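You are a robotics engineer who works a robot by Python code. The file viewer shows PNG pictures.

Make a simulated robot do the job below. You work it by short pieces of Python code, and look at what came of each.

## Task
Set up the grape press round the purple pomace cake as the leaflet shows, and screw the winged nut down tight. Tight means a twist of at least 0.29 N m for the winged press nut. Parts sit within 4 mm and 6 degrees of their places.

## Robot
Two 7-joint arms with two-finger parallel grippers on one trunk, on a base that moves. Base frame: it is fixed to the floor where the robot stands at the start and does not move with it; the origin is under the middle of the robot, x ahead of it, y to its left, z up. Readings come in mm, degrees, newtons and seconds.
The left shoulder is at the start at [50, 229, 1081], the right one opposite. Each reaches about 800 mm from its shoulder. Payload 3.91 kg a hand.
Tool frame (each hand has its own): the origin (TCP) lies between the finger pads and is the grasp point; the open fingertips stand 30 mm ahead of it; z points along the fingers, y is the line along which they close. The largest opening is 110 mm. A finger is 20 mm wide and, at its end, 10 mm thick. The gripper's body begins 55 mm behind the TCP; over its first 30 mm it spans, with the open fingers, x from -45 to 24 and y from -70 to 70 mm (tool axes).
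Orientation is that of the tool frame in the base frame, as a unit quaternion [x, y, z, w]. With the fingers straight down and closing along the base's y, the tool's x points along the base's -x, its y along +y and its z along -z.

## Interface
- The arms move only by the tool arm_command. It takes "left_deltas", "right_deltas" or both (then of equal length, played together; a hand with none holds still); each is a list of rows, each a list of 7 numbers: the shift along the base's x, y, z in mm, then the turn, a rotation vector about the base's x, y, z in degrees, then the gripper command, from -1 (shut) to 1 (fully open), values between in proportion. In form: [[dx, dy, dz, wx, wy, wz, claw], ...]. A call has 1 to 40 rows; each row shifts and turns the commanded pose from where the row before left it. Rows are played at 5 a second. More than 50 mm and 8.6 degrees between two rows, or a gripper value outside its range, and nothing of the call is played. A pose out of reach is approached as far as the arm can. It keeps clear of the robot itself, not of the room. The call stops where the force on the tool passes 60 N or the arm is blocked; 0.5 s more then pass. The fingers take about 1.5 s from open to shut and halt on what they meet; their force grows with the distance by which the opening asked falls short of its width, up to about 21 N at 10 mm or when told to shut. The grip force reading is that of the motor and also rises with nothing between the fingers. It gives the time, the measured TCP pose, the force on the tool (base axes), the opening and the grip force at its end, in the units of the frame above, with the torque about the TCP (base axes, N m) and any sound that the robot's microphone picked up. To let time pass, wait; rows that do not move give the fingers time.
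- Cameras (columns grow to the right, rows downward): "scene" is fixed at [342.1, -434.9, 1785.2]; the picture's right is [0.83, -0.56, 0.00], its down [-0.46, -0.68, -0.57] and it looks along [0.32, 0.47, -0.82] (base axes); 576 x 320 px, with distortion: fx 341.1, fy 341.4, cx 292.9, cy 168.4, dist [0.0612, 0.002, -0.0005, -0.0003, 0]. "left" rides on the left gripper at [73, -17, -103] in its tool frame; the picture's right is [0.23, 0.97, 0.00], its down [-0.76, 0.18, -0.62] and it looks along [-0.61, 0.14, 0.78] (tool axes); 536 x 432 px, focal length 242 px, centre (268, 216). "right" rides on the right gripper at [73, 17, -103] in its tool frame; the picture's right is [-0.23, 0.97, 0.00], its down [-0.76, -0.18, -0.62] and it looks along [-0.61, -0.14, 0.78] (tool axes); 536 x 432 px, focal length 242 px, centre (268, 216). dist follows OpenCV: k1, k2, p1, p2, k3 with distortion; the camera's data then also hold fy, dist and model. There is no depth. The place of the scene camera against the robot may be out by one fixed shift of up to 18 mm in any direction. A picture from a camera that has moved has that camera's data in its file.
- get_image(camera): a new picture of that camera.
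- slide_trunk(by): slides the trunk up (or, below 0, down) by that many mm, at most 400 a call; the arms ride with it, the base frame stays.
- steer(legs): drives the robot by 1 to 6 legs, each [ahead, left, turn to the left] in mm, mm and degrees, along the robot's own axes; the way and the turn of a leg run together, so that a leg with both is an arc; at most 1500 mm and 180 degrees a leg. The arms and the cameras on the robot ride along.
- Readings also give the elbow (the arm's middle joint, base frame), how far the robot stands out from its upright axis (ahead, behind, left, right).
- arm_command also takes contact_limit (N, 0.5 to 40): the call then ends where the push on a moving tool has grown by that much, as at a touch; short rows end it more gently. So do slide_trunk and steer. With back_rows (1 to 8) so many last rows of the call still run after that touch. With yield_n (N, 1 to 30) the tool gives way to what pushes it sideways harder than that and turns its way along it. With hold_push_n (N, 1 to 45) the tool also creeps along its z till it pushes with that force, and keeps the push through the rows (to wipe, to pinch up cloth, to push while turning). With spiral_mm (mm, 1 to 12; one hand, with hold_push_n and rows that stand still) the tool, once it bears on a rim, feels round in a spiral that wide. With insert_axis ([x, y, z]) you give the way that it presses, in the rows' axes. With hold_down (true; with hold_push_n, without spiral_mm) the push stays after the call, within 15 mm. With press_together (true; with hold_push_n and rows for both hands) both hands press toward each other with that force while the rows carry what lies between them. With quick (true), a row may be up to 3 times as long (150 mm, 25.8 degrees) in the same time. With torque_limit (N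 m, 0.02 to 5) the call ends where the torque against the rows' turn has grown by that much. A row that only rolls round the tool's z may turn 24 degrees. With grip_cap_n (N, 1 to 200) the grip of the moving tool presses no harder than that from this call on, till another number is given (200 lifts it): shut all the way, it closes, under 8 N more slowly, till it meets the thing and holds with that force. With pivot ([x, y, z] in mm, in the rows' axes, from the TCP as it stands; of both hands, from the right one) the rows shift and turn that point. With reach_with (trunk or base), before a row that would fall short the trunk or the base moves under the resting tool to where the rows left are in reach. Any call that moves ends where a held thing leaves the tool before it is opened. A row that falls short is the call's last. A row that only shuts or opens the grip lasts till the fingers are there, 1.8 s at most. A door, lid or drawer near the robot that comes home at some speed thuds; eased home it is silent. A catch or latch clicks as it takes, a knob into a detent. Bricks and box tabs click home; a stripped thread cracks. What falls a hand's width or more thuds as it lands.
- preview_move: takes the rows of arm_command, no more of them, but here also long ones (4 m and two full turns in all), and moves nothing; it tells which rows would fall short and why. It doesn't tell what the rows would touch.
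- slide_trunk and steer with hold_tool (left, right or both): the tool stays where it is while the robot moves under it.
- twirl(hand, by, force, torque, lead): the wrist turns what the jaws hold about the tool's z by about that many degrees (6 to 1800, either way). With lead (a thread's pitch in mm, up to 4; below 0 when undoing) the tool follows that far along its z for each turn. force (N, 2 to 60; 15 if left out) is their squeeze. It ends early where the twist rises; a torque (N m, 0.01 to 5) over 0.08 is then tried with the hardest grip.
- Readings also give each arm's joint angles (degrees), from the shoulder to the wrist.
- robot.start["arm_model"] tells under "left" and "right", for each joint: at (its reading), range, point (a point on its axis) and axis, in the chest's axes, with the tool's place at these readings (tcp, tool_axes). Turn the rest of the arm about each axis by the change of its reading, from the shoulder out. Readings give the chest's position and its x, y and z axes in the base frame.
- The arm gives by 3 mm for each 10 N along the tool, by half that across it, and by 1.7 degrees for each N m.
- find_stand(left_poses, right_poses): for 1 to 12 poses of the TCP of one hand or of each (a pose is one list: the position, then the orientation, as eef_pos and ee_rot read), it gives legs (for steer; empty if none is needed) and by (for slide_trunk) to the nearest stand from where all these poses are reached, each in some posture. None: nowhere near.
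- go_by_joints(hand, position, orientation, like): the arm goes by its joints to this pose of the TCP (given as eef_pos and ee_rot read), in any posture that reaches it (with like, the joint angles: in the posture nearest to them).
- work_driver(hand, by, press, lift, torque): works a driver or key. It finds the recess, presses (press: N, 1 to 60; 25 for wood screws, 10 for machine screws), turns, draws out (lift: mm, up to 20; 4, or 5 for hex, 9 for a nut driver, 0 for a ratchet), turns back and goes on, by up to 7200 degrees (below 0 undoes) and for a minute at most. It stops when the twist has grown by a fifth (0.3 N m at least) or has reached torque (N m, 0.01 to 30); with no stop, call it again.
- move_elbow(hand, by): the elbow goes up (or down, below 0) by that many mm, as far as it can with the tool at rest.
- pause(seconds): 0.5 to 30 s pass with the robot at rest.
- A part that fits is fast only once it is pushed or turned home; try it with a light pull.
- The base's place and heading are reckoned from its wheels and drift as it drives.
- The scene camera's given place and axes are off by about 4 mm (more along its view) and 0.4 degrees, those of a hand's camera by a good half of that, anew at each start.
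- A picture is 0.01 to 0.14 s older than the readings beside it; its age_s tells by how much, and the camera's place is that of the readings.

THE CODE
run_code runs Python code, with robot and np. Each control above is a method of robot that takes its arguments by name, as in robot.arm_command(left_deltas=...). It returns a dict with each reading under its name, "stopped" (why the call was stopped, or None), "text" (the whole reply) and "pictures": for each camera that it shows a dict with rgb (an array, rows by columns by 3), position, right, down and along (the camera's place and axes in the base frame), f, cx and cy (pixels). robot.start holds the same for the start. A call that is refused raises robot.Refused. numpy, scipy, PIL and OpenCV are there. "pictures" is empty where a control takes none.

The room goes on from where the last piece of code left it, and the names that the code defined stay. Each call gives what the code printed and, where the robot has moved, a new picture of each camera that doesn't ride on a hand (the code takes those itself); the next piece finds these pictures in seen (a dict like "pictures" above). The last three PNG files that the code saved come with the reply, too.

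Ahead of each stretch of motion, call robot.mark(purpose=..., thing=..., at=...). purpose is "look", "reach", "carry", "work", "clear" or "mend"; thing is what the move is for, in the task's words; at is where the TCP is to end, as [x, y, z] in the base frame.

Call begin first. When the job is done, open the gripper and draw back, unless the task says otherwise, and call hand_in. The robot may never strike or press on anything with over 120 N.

Request:
begin()

```text
The code runs in /workdir/runs/start0.
clock: 0.0
left_eef_pos: [266.0, 112.1, 1195.0]
left_ee_rot: [-0.001, 1.0, -0.001, 0.0]
left_contact_force: [0.0, -0.7, -0.3]
left_wrist_torque: [-0.06, 0.01, -0.01]
left_grip_width: 110.0
left_grip_force: 0.1
left_joint angles: [126.2, 32.4, -67.7, 108.1, -43.6, 114.5, -87.2]
left_elbow: [264.2, 378.3, 1246.8]
right_eef_pos: [472.4, -224.8, 1114.7]
right_ee_rot: [0.0, 1.0, 0.0, 0.0]
right_contact_force: [0.5, 1.1, 0.7]
right_wrist_torque: [0.03, -0.01, -0.02]
right_grip_width: 110.1
right_grip_force: 0.1
right_joint angles: [110.7, 40.5, -79.1, 84.6, -75.3, 115.2, -131.1]
right_elbow: [276.9, -415.7, 1175.2]
trunk travel left (down, up): [-301.0, 202.0]
robot x, y, heading: [1.5, -0.8, 0.2]
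stands out: [521.0, 295.0, 446.0, 483.0]
chest position: [0.1, 0.1, 1081.3]
chest axes: [[1.0, 0.0, 0.0], [0.0, 1.0, 0.0], [0.0, 0.0, 1.0]]
at 0 s; pictures: scene
```

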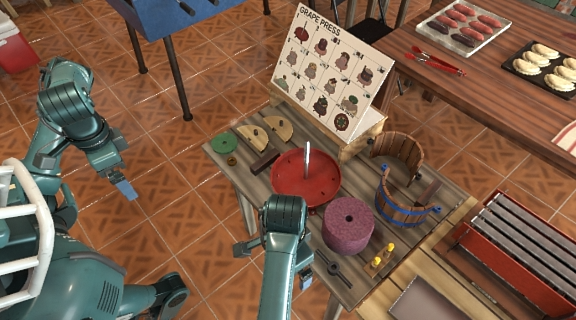

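```python
import numpy as np, cv2
from PIL import Image
print(robot.start.keys())
print(robot.start['text'])
for k,v in robot.start.items():
    if k not in('pictures','text'): print(k,v)
s=robot.get_image(camera='scene')
p=s['pictures']['scene']
print({k:v for k,v in p.items() if k!='rgb'})
im=Image.fromarray(p['rgb'])
im.crop((190,0,480,320)).resize((1160,1280),Image.LANCZOS).save('s.png')
for c in('left','right'):
    r=robot.get_image(camera=c)
    q=r['pictures'][c]
    print({k:v for k,v in q.items() if k!='rgb'})
    Image.fromarray(q['rgb']).resize((1072,864),Image.LANCZOS).save(c+'.png')
```

```text
dict_keys(['stopped', 'text', 'clock', 'left_eef_pos', 'left_ee_rot', 'left_contact_force', 'left_wrist_torque', 'left_grip_width', 'left_grip_force', 'left_joint angles', 'left_elbow', 'right_eef_pos', 'right_ee_rot', 'right_contact_force', 'right_wrist_torque', 'right_grip_width', 'right_grip_force', 'right_joint angles', 'right_elbow', 'trunk travel left (down, up)', 'robot x, y, heading', 'stands out', 'chest position', 'chest axes', 'pictures', 'arm_model'])
clock: 0.0
left_eef_pos: [266.0, 112.1, 1195.0]
left_ee_rot: [-0.001, 1.0, -0.001, 0.0]
left_contact_force: [0.0, -0.7, -0.3]
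left_wrist_torque: [-0.06, 0.01, -0.01]
left_grip_width: 110.0
left_grip_force: 0.1
left_joint angles: [126.2, 32.4, -67.7, 108.1, -43.6, 114.5, -87.2]
left_elbow: [264.2, 378.3, 1246.8]
right_eef_pos: [472.4, -224.8, 1114.7]
right_ee_rot: [0.0, 1.0, 0.0, 0.0]
right_contact_force: [0.5, 1.1, 0.7]
right_wrist_torque: [0.03, -0.01, -0.02]
right_grip_width: 110.1
right_grip_force: 0.1
right_joint angles: [110.7, 40.5, -79.1, 84.6, -75.3, 115.2, -131.1]
right_elbow: [276.9, -415.7, 1175.2]
trunk travel left (down, up): [-301.0, 202.0]
robot x, y, heading: [1.5, -0.8, 0.2]
stands out: [521.0, 295.0, 446.0, 483.0]
chest position: [0.1, 0.1, 1081.3]
chest axes: [[1.0, 0.0, 0.0], [0.0, 1.0, 0.0], [0.0, 0.0, 1.0]]
stopped None
clock 0.0
left_eef_pos [266.0, 112.1, 1195.0]
left_ee_rot [-0.001, 1.0, -0.001, 0.0]
left_contact_force [0.0, -0.7, -0.3]
left_wrist_torque [-0.06, 0.01, -0.01]
left_grip_width 110.0
left_grip_force 0.1
left_joint angles [126.2, 32.4, -67.7, 108.1, -43.6, 114.5, -87.2]
left_elbow [264.2, 378.3, 1246.8]
right_eef_pos [472.4, -224.8, 1114.7]
right_ee_rot [0.0, 1.0, 0.0, 0.0]
right_contact_force [0.5, 1.1, 0.7]
right_wrist_torque [0.03, -0.01, -0.02]
right_grip_width 110.1
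right_grip_force 0.1
right_joint angles [110.7, 40.5, -79.1, 84.6, -75.3, 115.2, -131.1]
right_elbow [276.9, -415.7, 1175.2]
trunk travel left (down, up) [-301.0, 202.0]
robot x, y, heading [1.5, -0.8, 0.2]
stands out [521.0, 295.0, 446.0, 483.0]
chest position [0.1, 0.1, 1081.3]
chest axes [[1.0, 0.0, 0.0], [0.0, 1.0, 0.0], [0.0, 0.0, 1.0]]
arm_model {'left': {'at': [126.19, 32.45, -67.73, 108.07, -43.6, 114.45, -87.24], 'range': [[-66.0, 170.0], [-23.0, 147.0], [-147.0, 147.0], [2.0, 144.0], [-164.0, 164.0], [-115.0, 115.0], [-172.0, 172.0]], 'point': [[50.0, 164.6, 0.0], [50.0, 229.0, 0.0], [113.3, 278.9, 46.3], [264.7, 379.7, 166.5], [274.6, 297.8, 219.5], [265.8, 112.4, 304.1], [265.8, 112.4, 249.1]], 'axis': [[0.0, -1.0, 0.0], [-0.5905, 0.0, 0.807], [-0.681, -0.5366, -0.4983], [0.7106, -0.3198, -0.6268], [0.0431, 0.9088, -0.4149], [0.9989, -0.0469, 0.0009], [-0.0008, 0.0011, 1.0]], 'slides': [False, False, False, False, False, False, False], 'tcp': [265.9, 112.2, 114.1], 'tool_axes': [[-1.0, -0.0013, -0.0008], [-0.0013, 1.0, -0.0011], [0.0008, -0.0011, -1.0]]}, 'right': {'at': [110.72, 40.49, -79.13, 84.57, -75.28, 115.16, -131.07], 'range': [[-66.0, 170.0], [-23.0, 147.0], [-147.0, 147.0], [2.0, 144.0], [-164.0, 164.0], [-115.0, 115.0], [-172.0, 172.0]], 'point': [[50.0, -164.6, 0.0], [50.0, -229.0, 0.0], [116.2, -289.4, 25.0], [281.1, -415.3, 91.5], [351.4, -364.2, 136.9], [472.7, -225.1, 223.8], [472.7, -225.1, 168.8]], 'axis': [[0.0, -1.0, 0.0], [0.3538, 0.0, -0.9353], [0.7113, -0.6493, 0.2691], [-0.462, -0.1434, 0.8752], [0.5947, 0.682, 0.4257], [-0.7538, 0.6571, 0.0001], [0.0002, 0.0005, -1.0]], 'slides': [False, False, False, False, False, False, False], 'tcp': [472.7, -225.0, 33.8], 'tool_axes': [[-1.0, 0.0002, -0.0002], [0.0002, 1.0, 0.0005], [0.0002, 0.0005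, -1.0]]}}
{'position': array([ 342.1, -434.9, 1785.2]), 'right': array([ 0.8283, -0.5604,  0.    ]), 'down': array([-0.4597, -0.6795, -0.5717]), 'along': array([ 0.3204,  0.4735, -0.8204]), 'f': 341.1, 'cx': 292.9, 'cy': 168.4, 'fy': 341.4, 'dist': array([ 0.0612,  0.002 , -0.0005, -0.0003,  0.    ]), 'model': 'radial', 'age_s': 0.045}
{'position': array([ 193.4,   95.6, 1298. ]), 'right': array([-0.2297,  0.9732, -0.0014]), 'down': array([0.7605, 0.1804, 0.6238]), 'along': array([ 0.6075,  0.1422, -0.7815]), 'f': 241.5, 'cx': 268.0, 'cy': 216.0, 'age_s': 0.026}
{'position': array([ 401.2, -208.6, 1218. ]), 'right': array([ 2.284e-01,  9.736e-01, -5.000e-04]), 'down': array([ 0.7621, -0.1786,  0.6223]), 'along': array([ 0.6057, -0.1425, -0.7828]), 'f': 241.5, 'cx': 268.0, 'cy': 216.0, 'age_s': 0.031}
at 0 s; pictures: s.png, left.png, right.png
```

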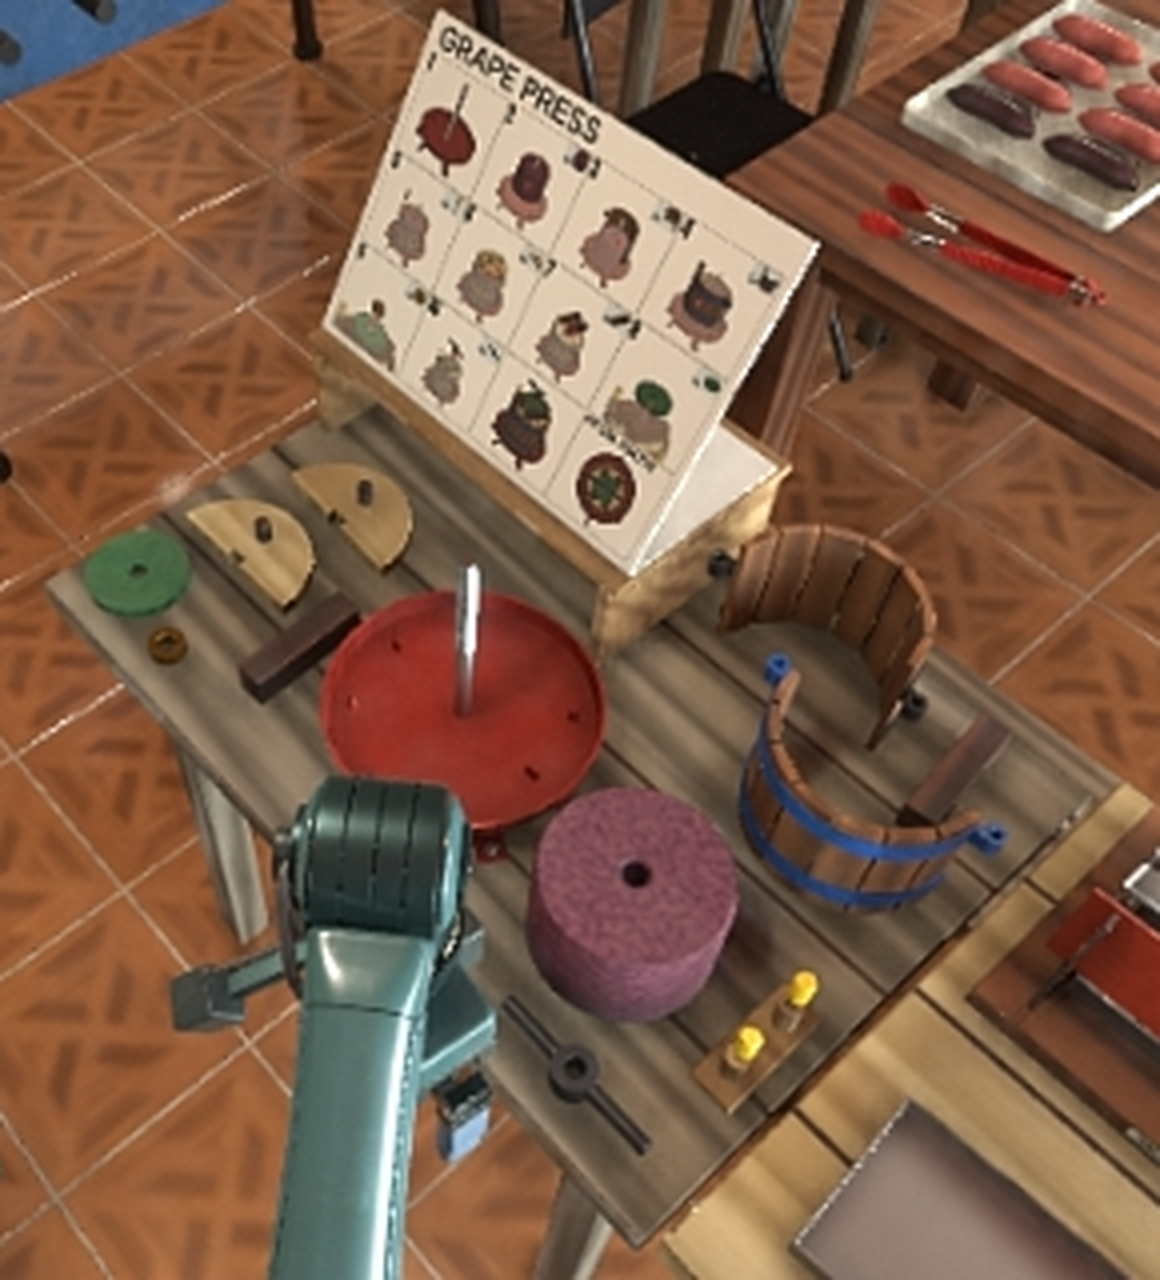

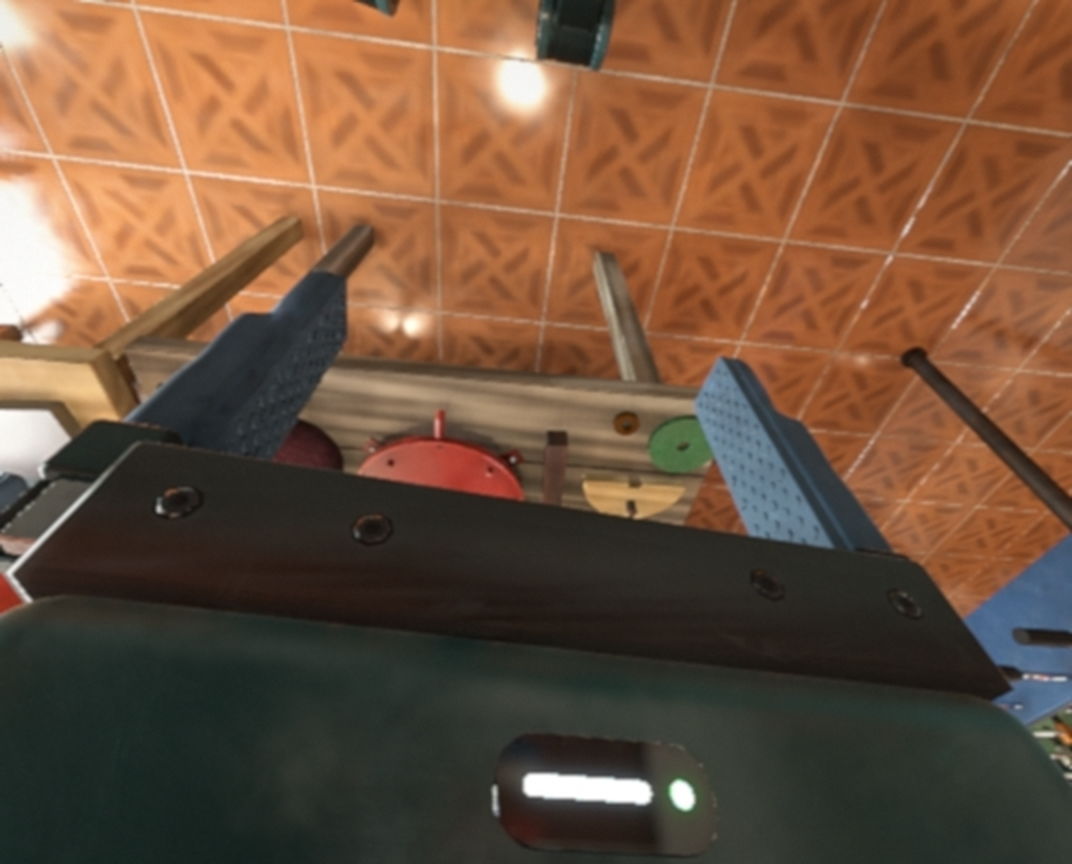

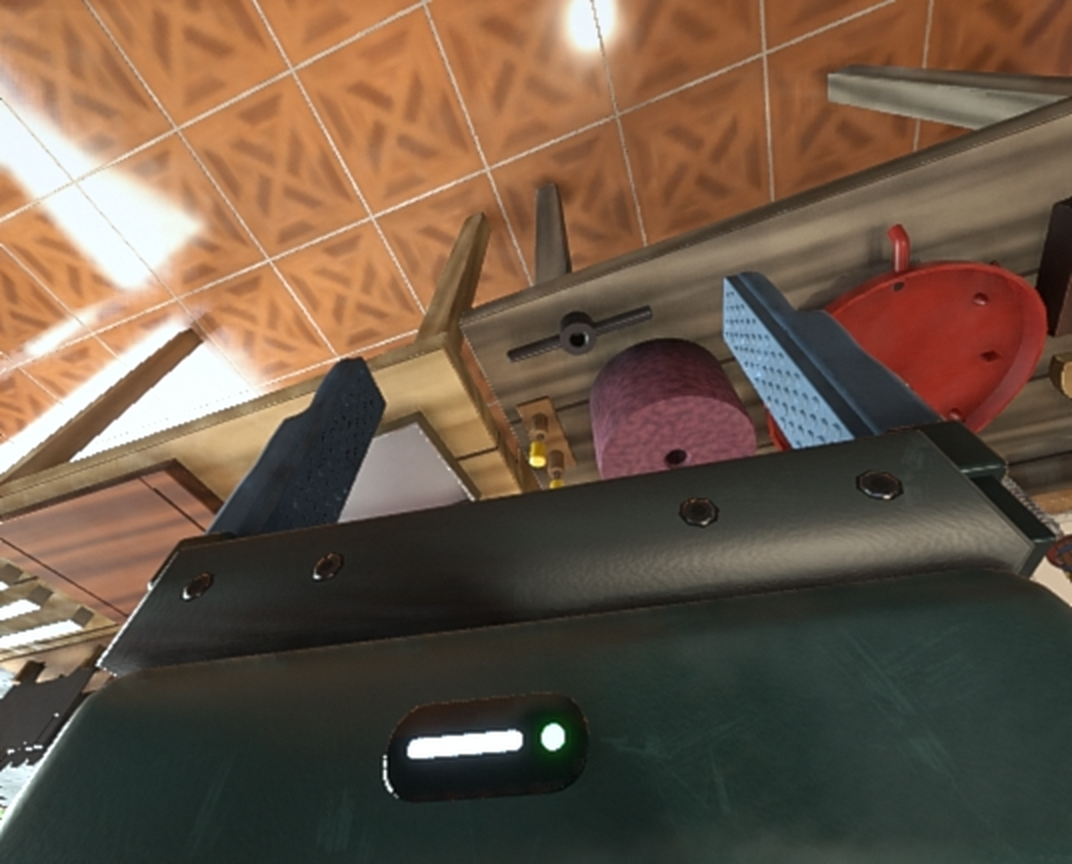

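```python
from scipy.spatial.transform import Rotation as Rot
def ray(p,u,v):
    fy=p.get('fy',p['f'])
    if 'dist' in p:
        K=np.array([[p['f'],0,p['cx']],[0,fy,p['cy']],[0,0,1]])
        x,y=cv2.undistortPoints(np.array([[[u,v]]],float),K,np.array(p['dist'],float))[0,0]
    else:
        x,y=(u-p['cx'])/p['f'],(v-p['cy'])/fy
    d=x*np.array(p['right'])+y*np.array(p['down'])+np.array(p['along'])
    return np.array(p['position'],float),d/np.linalg.norm(d)
def onz(p,u,v,z):
    o,d=ray(p,u,v); return o+d*(z-o[2])/d[2]
def proj(p,P):
    P=np.atleast_2d(np.array(P,float))-p['position']
    X=np.c_[P@p['right'],P@p['down'],P@p['along']]
    fy=p.get('fy',p['f'])
    K=np.array([[p['f'],0,p['cx']],[0,fy,p['cy']],[0,0,1]])
    uv,_=cv2.projectPoints(X,np.zeros(3),np.zeros(3),K,np.array(p.get('dist',np.zeros(5)),float))
    return uv[:,0,:]
def tri(*obs):
    A=np.zeros((3,3));b=np.zeros(3);R=[]
    for p,u,v in obs:
        o,d=ray(p,u,v);M=np.eye(3)-np.outer(d,d);A+=M;b+=M@o;R.append((o,M))
    X=np.linalg.solve(A,b)
    return X.round(1),[round(float(np.linalg.norm(M@(X-o))),1) for o,M in R]
def grab(c,n=4):
    ps=[robot.get_image(camera=c)['pictures'][c] for i in range(n)]
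    q=dict(ps[-1]); q['rgb']=np.mean([a['rgb'].astype(float) for a in ps],0).round().astype(np.uint8); return q
def crop(p,box,k,name,grid=10,gamma=1.0,pts=None):
    x0,y0,x1,y1=box
    a=p['rgb'][y0:y1,x0:x1]
    a=(255*(a/255.)**gamma).astype(np.uint8)
    a=cv2.resize(a,None,fx=k,fy=k,interpolation=cv2.INTER_CUBIC)
    if grid:
        for x in range((x0+grid-1)//grid*grid,x1,grid):
            X=int((x-x0+.5)*k);cv2.line(a,(X,0),(X,8),(255,255,0),1);cv2.putText(a,str(x),(X-12,20),0,.4,(255,255,0),1)
            for y in range((y0+grid-1)//grid*grid,y1,grid):
                cv2.circle(a,(X,int((y-y0+.5)*k)),1,(0,255,255),-1)
        for y in range((y0+grid-1)//grid*grid,y1,grid):
            Y=int((y-y0+.5)*k);cv2.line(a,(0,Y),(8,Y),(255,255,0),1);cv2.putText(a,str(y),(10,Y+4),0,.4,(255,255,0),1)
    if pts is not None:
        for u,v in proj(p,pts):
            if abs(u)<5000 and abs(v)<5000: cv2.circle(a,(int((u-x0+.5)*k),int((v-y0+.5)*k)),1,(0,255,0),-1)
    Image.fromarray(a).save(name)
S0=grab('scene',12);L0=grab('left',6);R0=grab('right',6)
crop(S0,(260,0,400,150),8,'a.png',grid=0)
crop(S0,(195,100,345,220),8,'b.png')
crop(S0,(305,120,485,320),6,'c.png')
print(tri((S0,349,311),(R0,231,161)))
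print('nut',tri((S0,333.3,266.8),(R0,288.5,169.5)))
print('cake',tri((S0,348.5,218),(R0,338,228)))
print('green',tri((S0,224,142),(L0,341,223)))
print('washer',tri((S0,231.5,160.5),(L0,313,211.5)))
print(robot.pause(seconds=0.5)['clock'] if False else '')
```

```text
(array([ 601.7, -335.3,  751.2]), [0.0, 0.0])
nut (array([ 631.8, -219.9,  785.2]), [1.4, 1.4])
cake (array([ 739.4, -145.3,  860.4]), [1.1, 1.1])
green (array([592.1, 410.5, 755.7]), [1.3, 1.3])
washer (array([574.1, 317.8, 751.9]), [2.1, 2.1])
at 0 s; pictures: a.png, b.png, c.png
```

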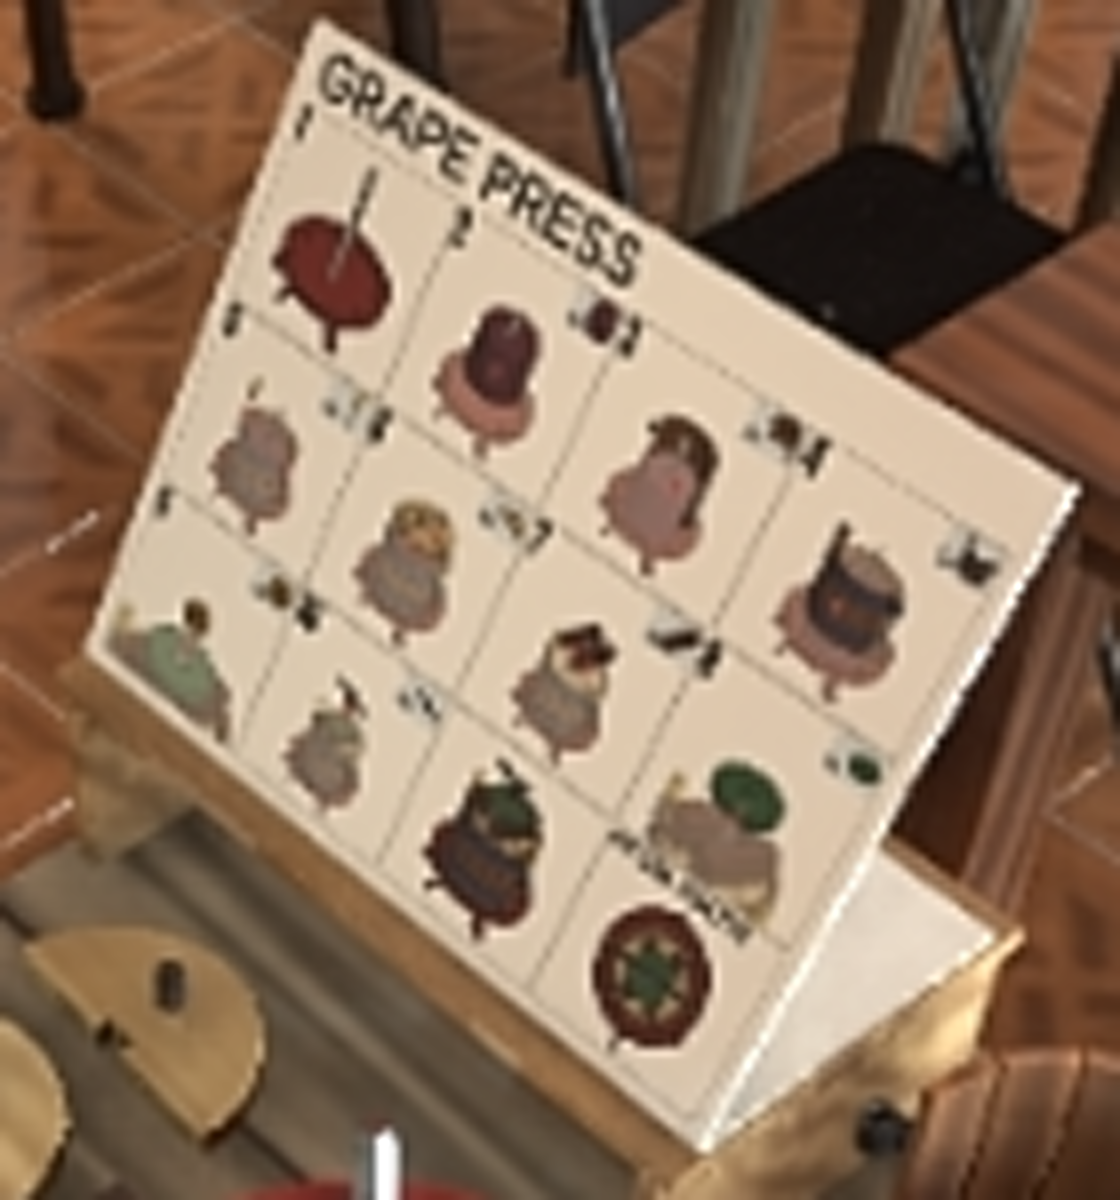

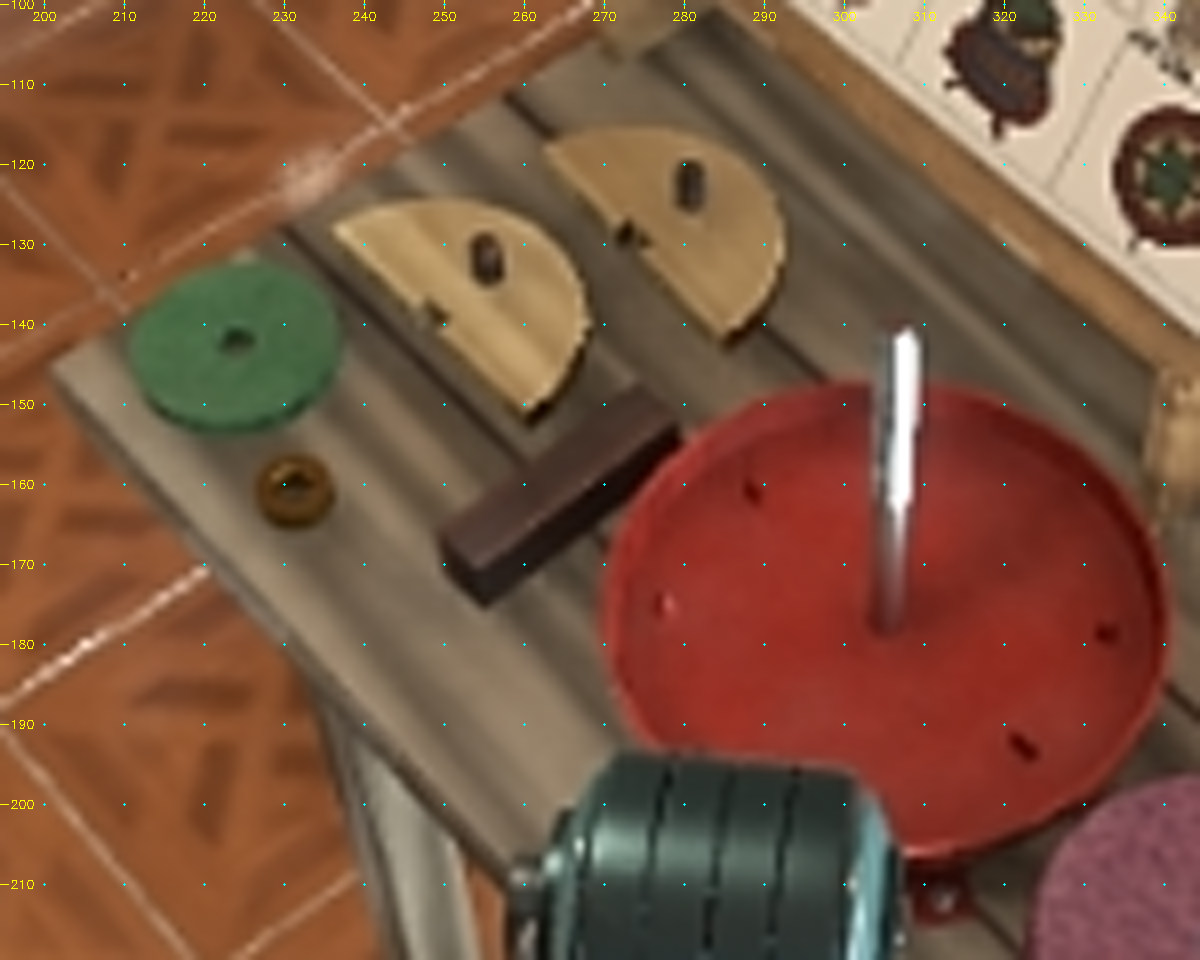

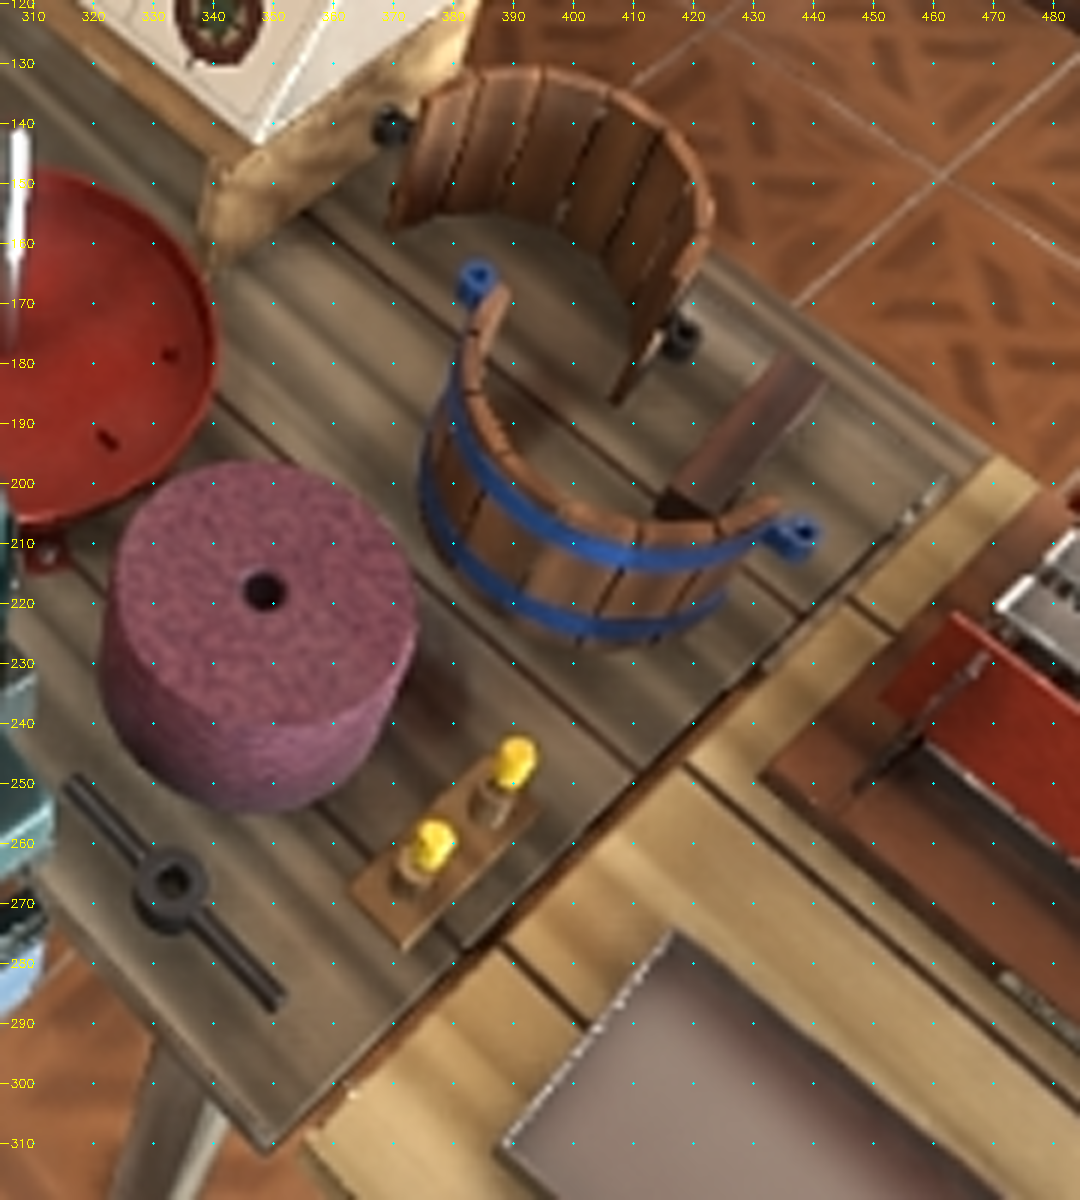

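```python
def S(u,v,z): return onz(S0,u,v,z).round(0)
for n,(u,v,z) in dict(tabNL=(201,146,750),tabNR=(349,311,750),tabFR=(469,196,750),
 green=(224,142,760),greenL=(210.6,143,760),greenR=(237,141,760),washer=(231.5,160,762),
 h1a=(236,128.5,760),h1b=(260,151,760),h1k=(255,134,760),h2a=(262.5,118.2,760),h2b=(284.7,141,760),h2k=(280.7,124.5,760),
 b1a=(249.5,166,775),b1b=(254,171,775),b1c=(279.5,152,775),b1d=(275,147.5,775),b1e=(255,175.5,750),
 b2a=(414.5,201,775),b2c=(436,178,775),b2d=(442.5,182,775),
 spin=(305.3,178,785),trayL=(269.7,177,800),trayR=(340.5,178,800),
 cake=(348.5,218,860),cakeL=(323.5,218,860),cakeR=(374,218,860),
 nutA=(316,249.5,770),nutB=(351,287,770),
 pin1=(377,258.5,810),pin2=(390.5,245,810),
 blueE1=(384,165,850),blueE2=(438,208,850),blueM=(392,199,860),blkE1=(369.5,140,835),blkE2=(418,175.5,835),blkM=(411,137,860),blkB1=(369.5,158,750),blkB2=(407,187,750),
 standL=(272,107,750),standR=(340,164,750)).items(): print(n,S(u,v,z))
for z in (900,950,1000): print('spintop',S(307,141,z))
for z in (830,850,870): print('leaf',S(271,81,z),S(348,143,z))
for z in (1050,1100,1150,1200): print('leafT',S(300,2,z),S(395,61,z))
crop(R0,(230,90,536,260),4,'a.png',grid=20,gamma=.8)
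crop(L0,(130,170,380,270),5,'b.png',grid=20,gamma=.8)
```

```text
tabNL [512. 448. 750.]
tabNR [ 602. -335.  750.]
tabFR [1185. -274.  750.]
green [592. 409. 760.]
greenL [547. 433. 760.]
greenR [636. 385. 760.]
washer [574. 315. 762.]
h1a [663. 444. 760.]
h1b [684. 293. 760.]
h1k [711. 377. 760.]
h2a [779. 432. 760.]
h2b [789. 282. 760.]
h2k [822. 362. 760.]
b1a [612. 245. 775.]
b1b [615. 217. 775.]
b1c [737. 238. 775.]
b1d [734. 265. 775.]
b1e [614. 214. 750.]
b2a [1000. -191.  775.]
b2c [1129. -167.  775.]
b2d [1135. -191.  775.]
spin [746.  84. 785.]
trayL [640. 149. 800.]
trayR [840.   8. 800.]
cake [ 740. -144.  860.]
cakeL [ 678. -102.  860.]
cakeR [ 803. -186.  860.]
nutA [ 626. -143.  770.]
nutB [ 643. -290.  770.]
pin1 [ 747. -276.  810.]
pin2 [ 808. -267.  810.]
blueE1 [968. -55. 850.]
blueE2 [ 992. -266.  850.]
blueM [ 893. -168.  860.]
blkE1 [1011.   62.  835.]
blkE2 [1041. -143.  835.]
blkM [1121.  -22.  860.]
blkB1 [1012.   40.  750.]
blkB2 [1036. -130.  750.]
standL [850. 473. 750.]
standR [903.  81. 750.]
spintop [790. 142. 900.]
spintop [764. 109. 950.]
spintop [ 739.   77. 1000.]
leaf [887. 531. 830.] [941.  97. 830.]
leaf [875. 511. 850.] [929.  86. 850.]
leaf [864. 491. 870.] [916.  75. 870.]
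leafT [1094.  627. 1050.] [1153.  159. 1050.]
leafT [1043.  555. 1100.] [1098.  118. 1100.]
leafT [ 992.  482. 1150.] [1042.   78. 1150.]
leafT [ 941.  410. 1200.] [ 987.   38. 1200.]
at 0 s; pictures: a.png, b.png
```

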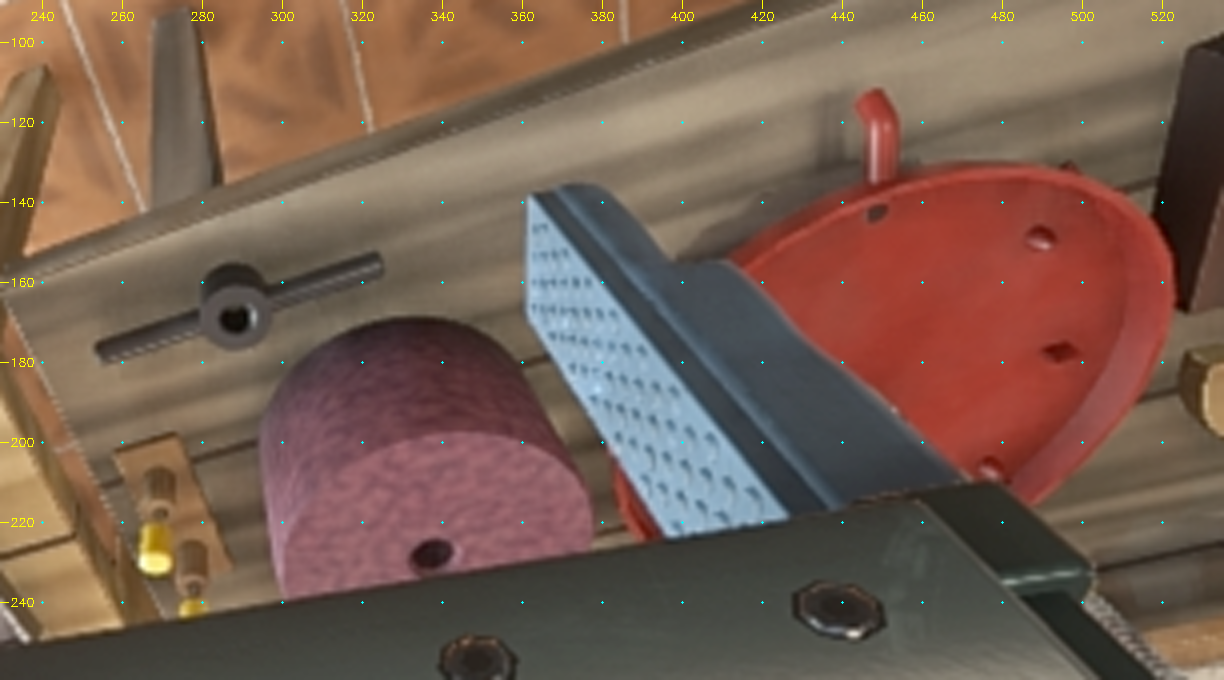

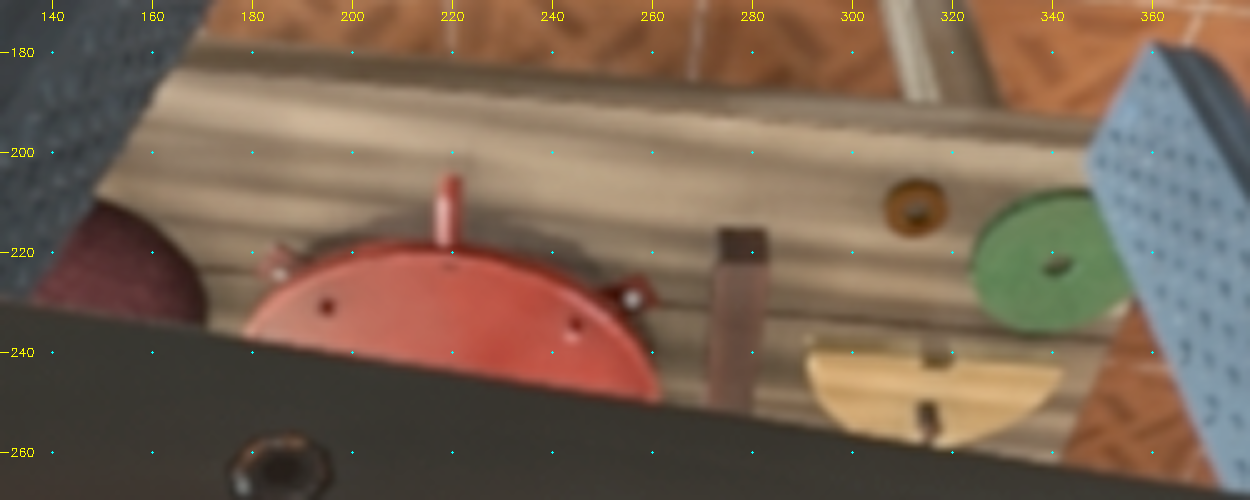

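```python
crop(S0,(0,40,260,320),4,'a.png',grid=20,gamma=.7)
print(onz(L0,288,33,60),onz(S0,188,290,80),onz(S0,175,292,100))
def qdown(yaw=0,tilt=0):
    # fingers down, closing along y at yaw 0; tilt>0: fingers lean toward the heading
    return (Rot.from_euler('z',yaw,degrees=True)*Rot.from_euler('y',-tilt,degrees=True)*Rot.from_quat([0,1,0,0]))
for nm,P,yaw in [('blk',[1121,-22,845],96),('blk',[1121,-22,845],-84),('b2',[1065,-190,780],6),('blue',[893,-168,845],96),('pin',[747,-276,810],6),('sp',[745,80,1030],6)]:
    r=robot.find_stand(right_poses=[P+list(qdown(yaw).as_quat())])
    print(nm,r['text'])
```

```text
[205.43912211 180.57619651  60.        ] [187.44747971 240.55646505  80.        ] [135.32492818 259.03950161 100.        ]
blk legs: [[375.0, 0.0, 0.0], [0.0, 0.0, 90.0]]
by: -200.0
blk legs: [[375.0, 0.0, 0.0], [0.0, 0.0, 90.0]]
by: -200.0
b2 legs: [[375.0, 0.0, 0.0], [0.0, 0.0, 30.0]]
by: -100.0
blue legs: [[375.0, 0.0, 0.0]]
by: 0.0
pin legs: [[225.0, 0.0, 0.0]]
by: 0.0
sp legs: [[300.0, 75.0, 0.0]]
by: 0.0
at 0 s; pictures: scene, a.png
```

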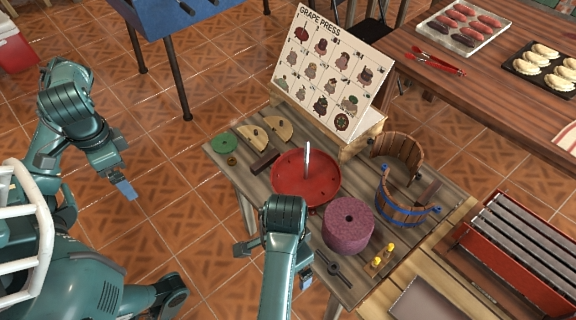

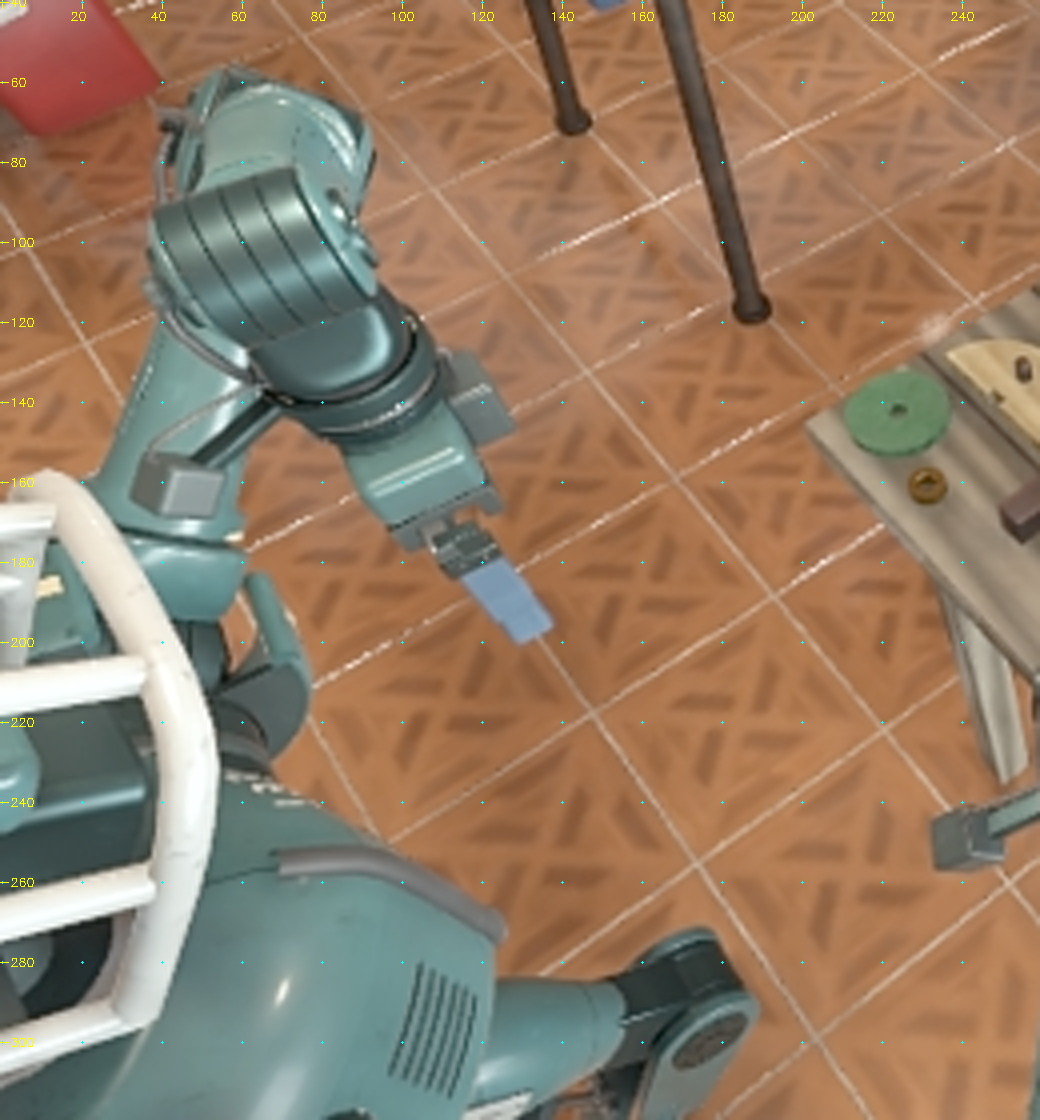

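```python
print('feet',S(252,233,0),onz(L0,301,127,0).round(),onz(R0,273,93,0).round(),onz(L0,183,115,0).round(),onz(R0,415,43,0).round())
print('wheel',tri((S0,181,277),(L0,298,30)))
for z in (900,1000,1100,1200): print('chest',S(124,272,z),S(98,254,z))
from scipy.spatial.transform import Slerp
from scipy.interpolate import PchipInterpolator
from scipy.optimize import least_squares
def Q(head,tilt=0,roll=0):
    # camera on the heading side, fingers lean toward the heading by tilt
    return Rot.from_euler('z',head,degrees=True)*Rot.from_euler('y',-tilt,degrees=True)*Rot.from_euler('x',roll,degrees=True)*Rot.from_quat([1,0,0,0])
ST=dict(robot.start)
CL={'left':1.0,'right':1.0}
def upd(r):
    for k,v in r.items():
        if k!='pictures': ST[k]=v
    return r
def pose(h): return np.array(ST[h+'_eef_pos'],float),Rot.from_quat(ST[h+'_ee_rot'])
def claw(w): return float(np.clip(w/55.-1,-1,1))
def plan(h,wps,n=None,vmax=42,wmax=8.0,start=None):
    # wps: list of (pos|None, Rot|None, claw|None); flowing path with eased ends
    p0,r0=start if start is not None else pose(h)
    P=[p0];R=[r0];C=[CL[h]]
    for p,r,c in wps:
        P.append(P[-1] if p is None else np.array(p,float));R.append(R[-1] if r is None else r);C.append(C[-1] if c is None else c)
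    t=[0]
    for i in range(1,len(P)):
        t.append(t[-1]+max(np.linalg.norm(P[i]-P[i-1])/vmax,np.degrees((R[i]*R[i-1].inv()).magnitude())/wmax,0.3))
    t=np.array(t);f=PchipInterpolator(t,np.array(P));sl=Slerp(t,Rot.concatenate(R))
    m=n or int(np.ceil(t[-1]))+2
    while True:
        w=np.ones(m)
        if m>=5: w[[0,-1]]=.35;w[[1,-2]]=.75
        elif m>=3: w[[0,-1]]=.5
        s=np.clip(np.r_[0,np.cumsum(w)]/w.sum()*t[-1],0,t[-1])
        pp=f(s);rr=sl(s);cc=np.interp(s,t,C)
        rows=[list(pp[i+1]-pp[i])+list((rr[i+1]*rr[i].inv()).as_rotvec(degrees=True))+[cc[i+1]] for i in range(m)]
        a=np.array(rows)
        if np.linalg.norm(a[:,:3],axis=1).max()<49.5 and np.linalg.norm(a[:,3:6],axis=1).max()<8.55: break
        m+=1
    return [[float(x) for x in r] for r in rows]
def rows2(left=None,right=None,n=None,**k):
    d={}
    if left: d['left_deltas']=plan('left',left,n,**k)
    if right: d['right_deltas']=plan('right',right,n,**k)
    if left and right:
        m=max(len(v) for v in d.values())
        d={'left_deltas':plan('left',left,m,**k),'right_deltas':plan('right',right,m,**k)}
    return d
def rep(r=None):
    if r is not None: print('stopped:',r.get('stopped'),'| t',r.get('clock'))
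    for h in('left','right'):
        p,q=pose(h);M=q.as_matrix()
        print(h,p,'z',M[:,2].round(3),'x',M[:,0].round(3),'F',ST[h+'_contact_force'],'T',ST[h+'_wrist_torque'],'w',ST[h+'_grip_width'],ST[h+'_grip_force'],'\n   J',ST[h+'_joint angles'],'elb',ST[h+'_elbow'])
    print('base',ST['robot x, y, heading'],'chest',ST['chest position'])
    if r is not None:
        for l in r['text'].split('\n'):
            if not l.startswith(('left_','right_','clock','trunk travel','robot x','stands out','chest ')): print('>>',l)
def go(left=None,right=None,n=None,vmax=42,wmax=8.0,**k):
    d=rows2(left,right,n,vmax=vmax,wmax=wmax)
    r=upd(robot.arm_command(**d,**k));rep(r);return r
def pv(left=None,right=None,n=None,**k):
    d=rows2(left,right,n,**k);print(len(list(d.values())[0]),'rows:',robot.preview_move(**d)['text'])
print(Q(0).as_matrix().round(2),Q(0,80).as_matrix().round(2))
```

```text
feet [601. 358.   0.] [573. 363.   0.] [ 647. -243.    0.] [ 655. -248.    0.] [598. 364.   0.]
wheel (array([199.5, 190.5, 361.9]), [11.5, 11.5])
chest [147.  51. 900.] [107. 136. 900.]
chest [ 169.   -4. 1000.] [ 134.   72. 1000.]
chest [ 191.  -59. 1100.] [ 160.    7. 1100.]
chest [ 213. -114. 1200.] [ 187.  -57. 1200.]
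[[ 1.  0.  0.]
 [ 0. -1.  0.]
 [ 0.  0. -1.]] [[ 0.17  0.    0.98]
 [ 0.   -1.    0.  ]
 [ 0.98  0.   -0.17]]
at 0 s; pictures: none, as the robot has not moved
```

```python
robot.mark(purpose='reach',thing='purple pomace cake',at=[825,-150,1265])
r=upd(robot.slide_trunk(by=150));rep(r)
r=upd(robot.steer(legs=[[330,2,6.3]]));rep(r)
print(r['stands out'])
L1=grab('left');R1=grab('right')
crop(L1,(0,0,536,300),2,'a.png',grid=0,gamma=.85)
crop(R1,(0,0,536,300),2,'b.png',grid=0,gamma=.85)
```

```text
stopped: None | t 2.4
left [ 266.   112.  1345.5] z [ 0.    -0.002 -1.   ] x [-1.    -0.002  0.   ] F [0.6, 0.9, -0.4] T [0.01, 0.0, -0.04] w 110.0 0.0 
   J [126.2, 32.5, -67.9, 108.2, -43.6, 114.3, -87.3] elb [265.3, 380.2, 1399.0]
right [ 472.3 -225.4 1263.5] z [ 0.  0. -1.] x [-1.     0.002  0.   ] F [0.2, -0.7, 0.3] T [0.02, 0.0, 0.0] w 110.1 0.0 
   J [110.7, 40.6, -79.3, 84.6, -75.3, 115.1, -131.1] elb [280.9, -412.7, 1324.6]
base [1.5, -0.8, 0.2] chest [-0.5, -1.0, 1229.7]
stopped: None | t 4.9
left [ 579.1  161.7 1344.5] z [ 0.    -0.002 -1.   ] x [-0.993 -0.116  0.   ] F [0.6, -0.7, -0.7] T [-0.01, -0.01, 0.01] w 110.0 0.0 
   J [126.3, 32.5, -67.9, 108.0, -43.6, 114.4, -87.3] elb [544.7, 423.6, 1396.3]
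right [ 824.8 -149.1 1264.8] z [-0.     0.002 -1.   ] x [-0.993 -0.116 -0.   ] F [-0.2, 0.1, -0.4] T [0.01, 0.01, 0.01] w 110.1 0.1 
   J [110.8, 40.5, -79.2, 84.5, -75.2, 115.1, -131.1] elb [655.3, -363.3, 1320.0]
base [328.2, 15.5, 6.8] chest [329.7, 18.2, 1231.2]
[521.0, 295.0, 446.0, 483.0]
at 5 s; pictures: scene, a.png, b.png
```

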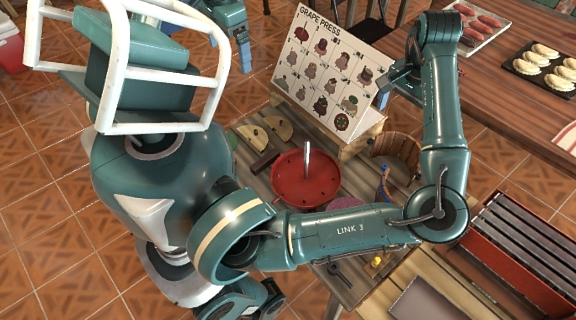

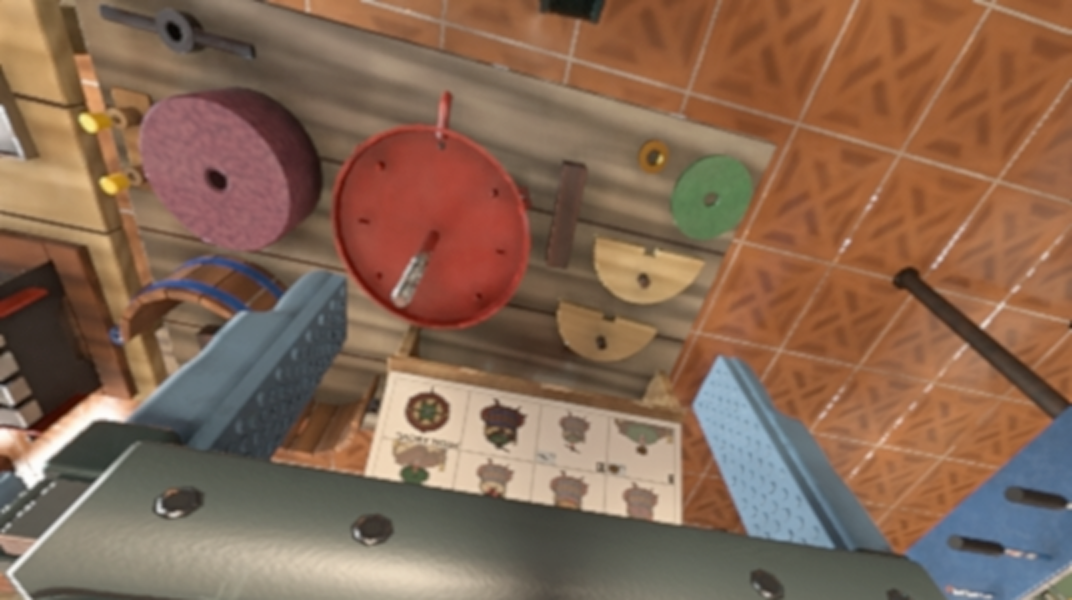

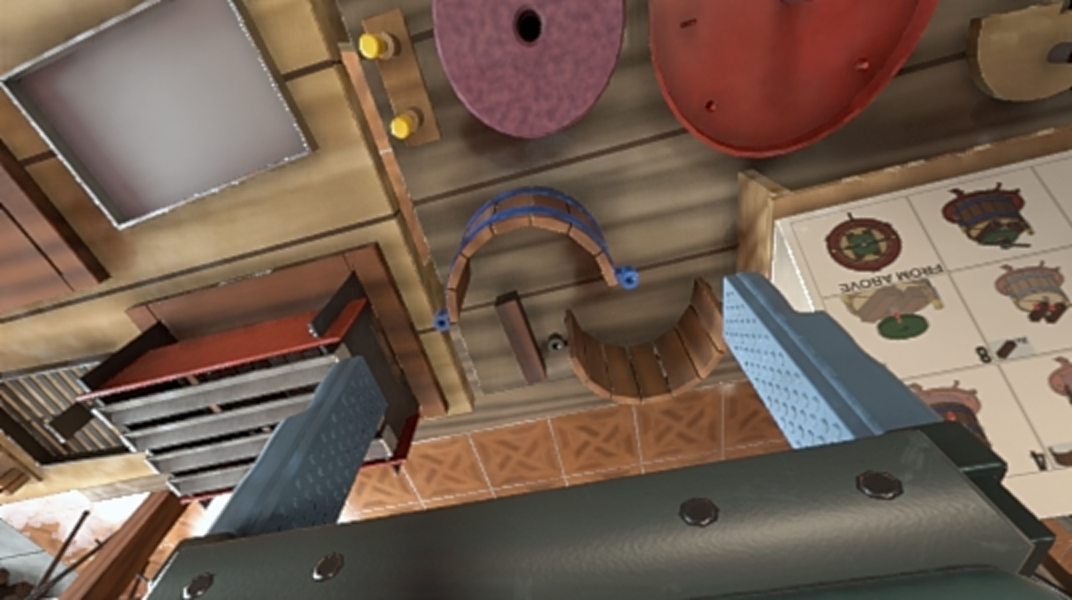

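```python
crop(R1,(170,0,400,210),5,'a.png',grid=20,gamma=.8)
crop(R1,(380,50,536,260),6,'b.png',grid=20,gamma=.8)
crop(L1,(150,30,400,220),5,'c.png',grid=20,gamma=.8)
```

```text
at 5 s; pictures: a.png, b.png, c.png
```

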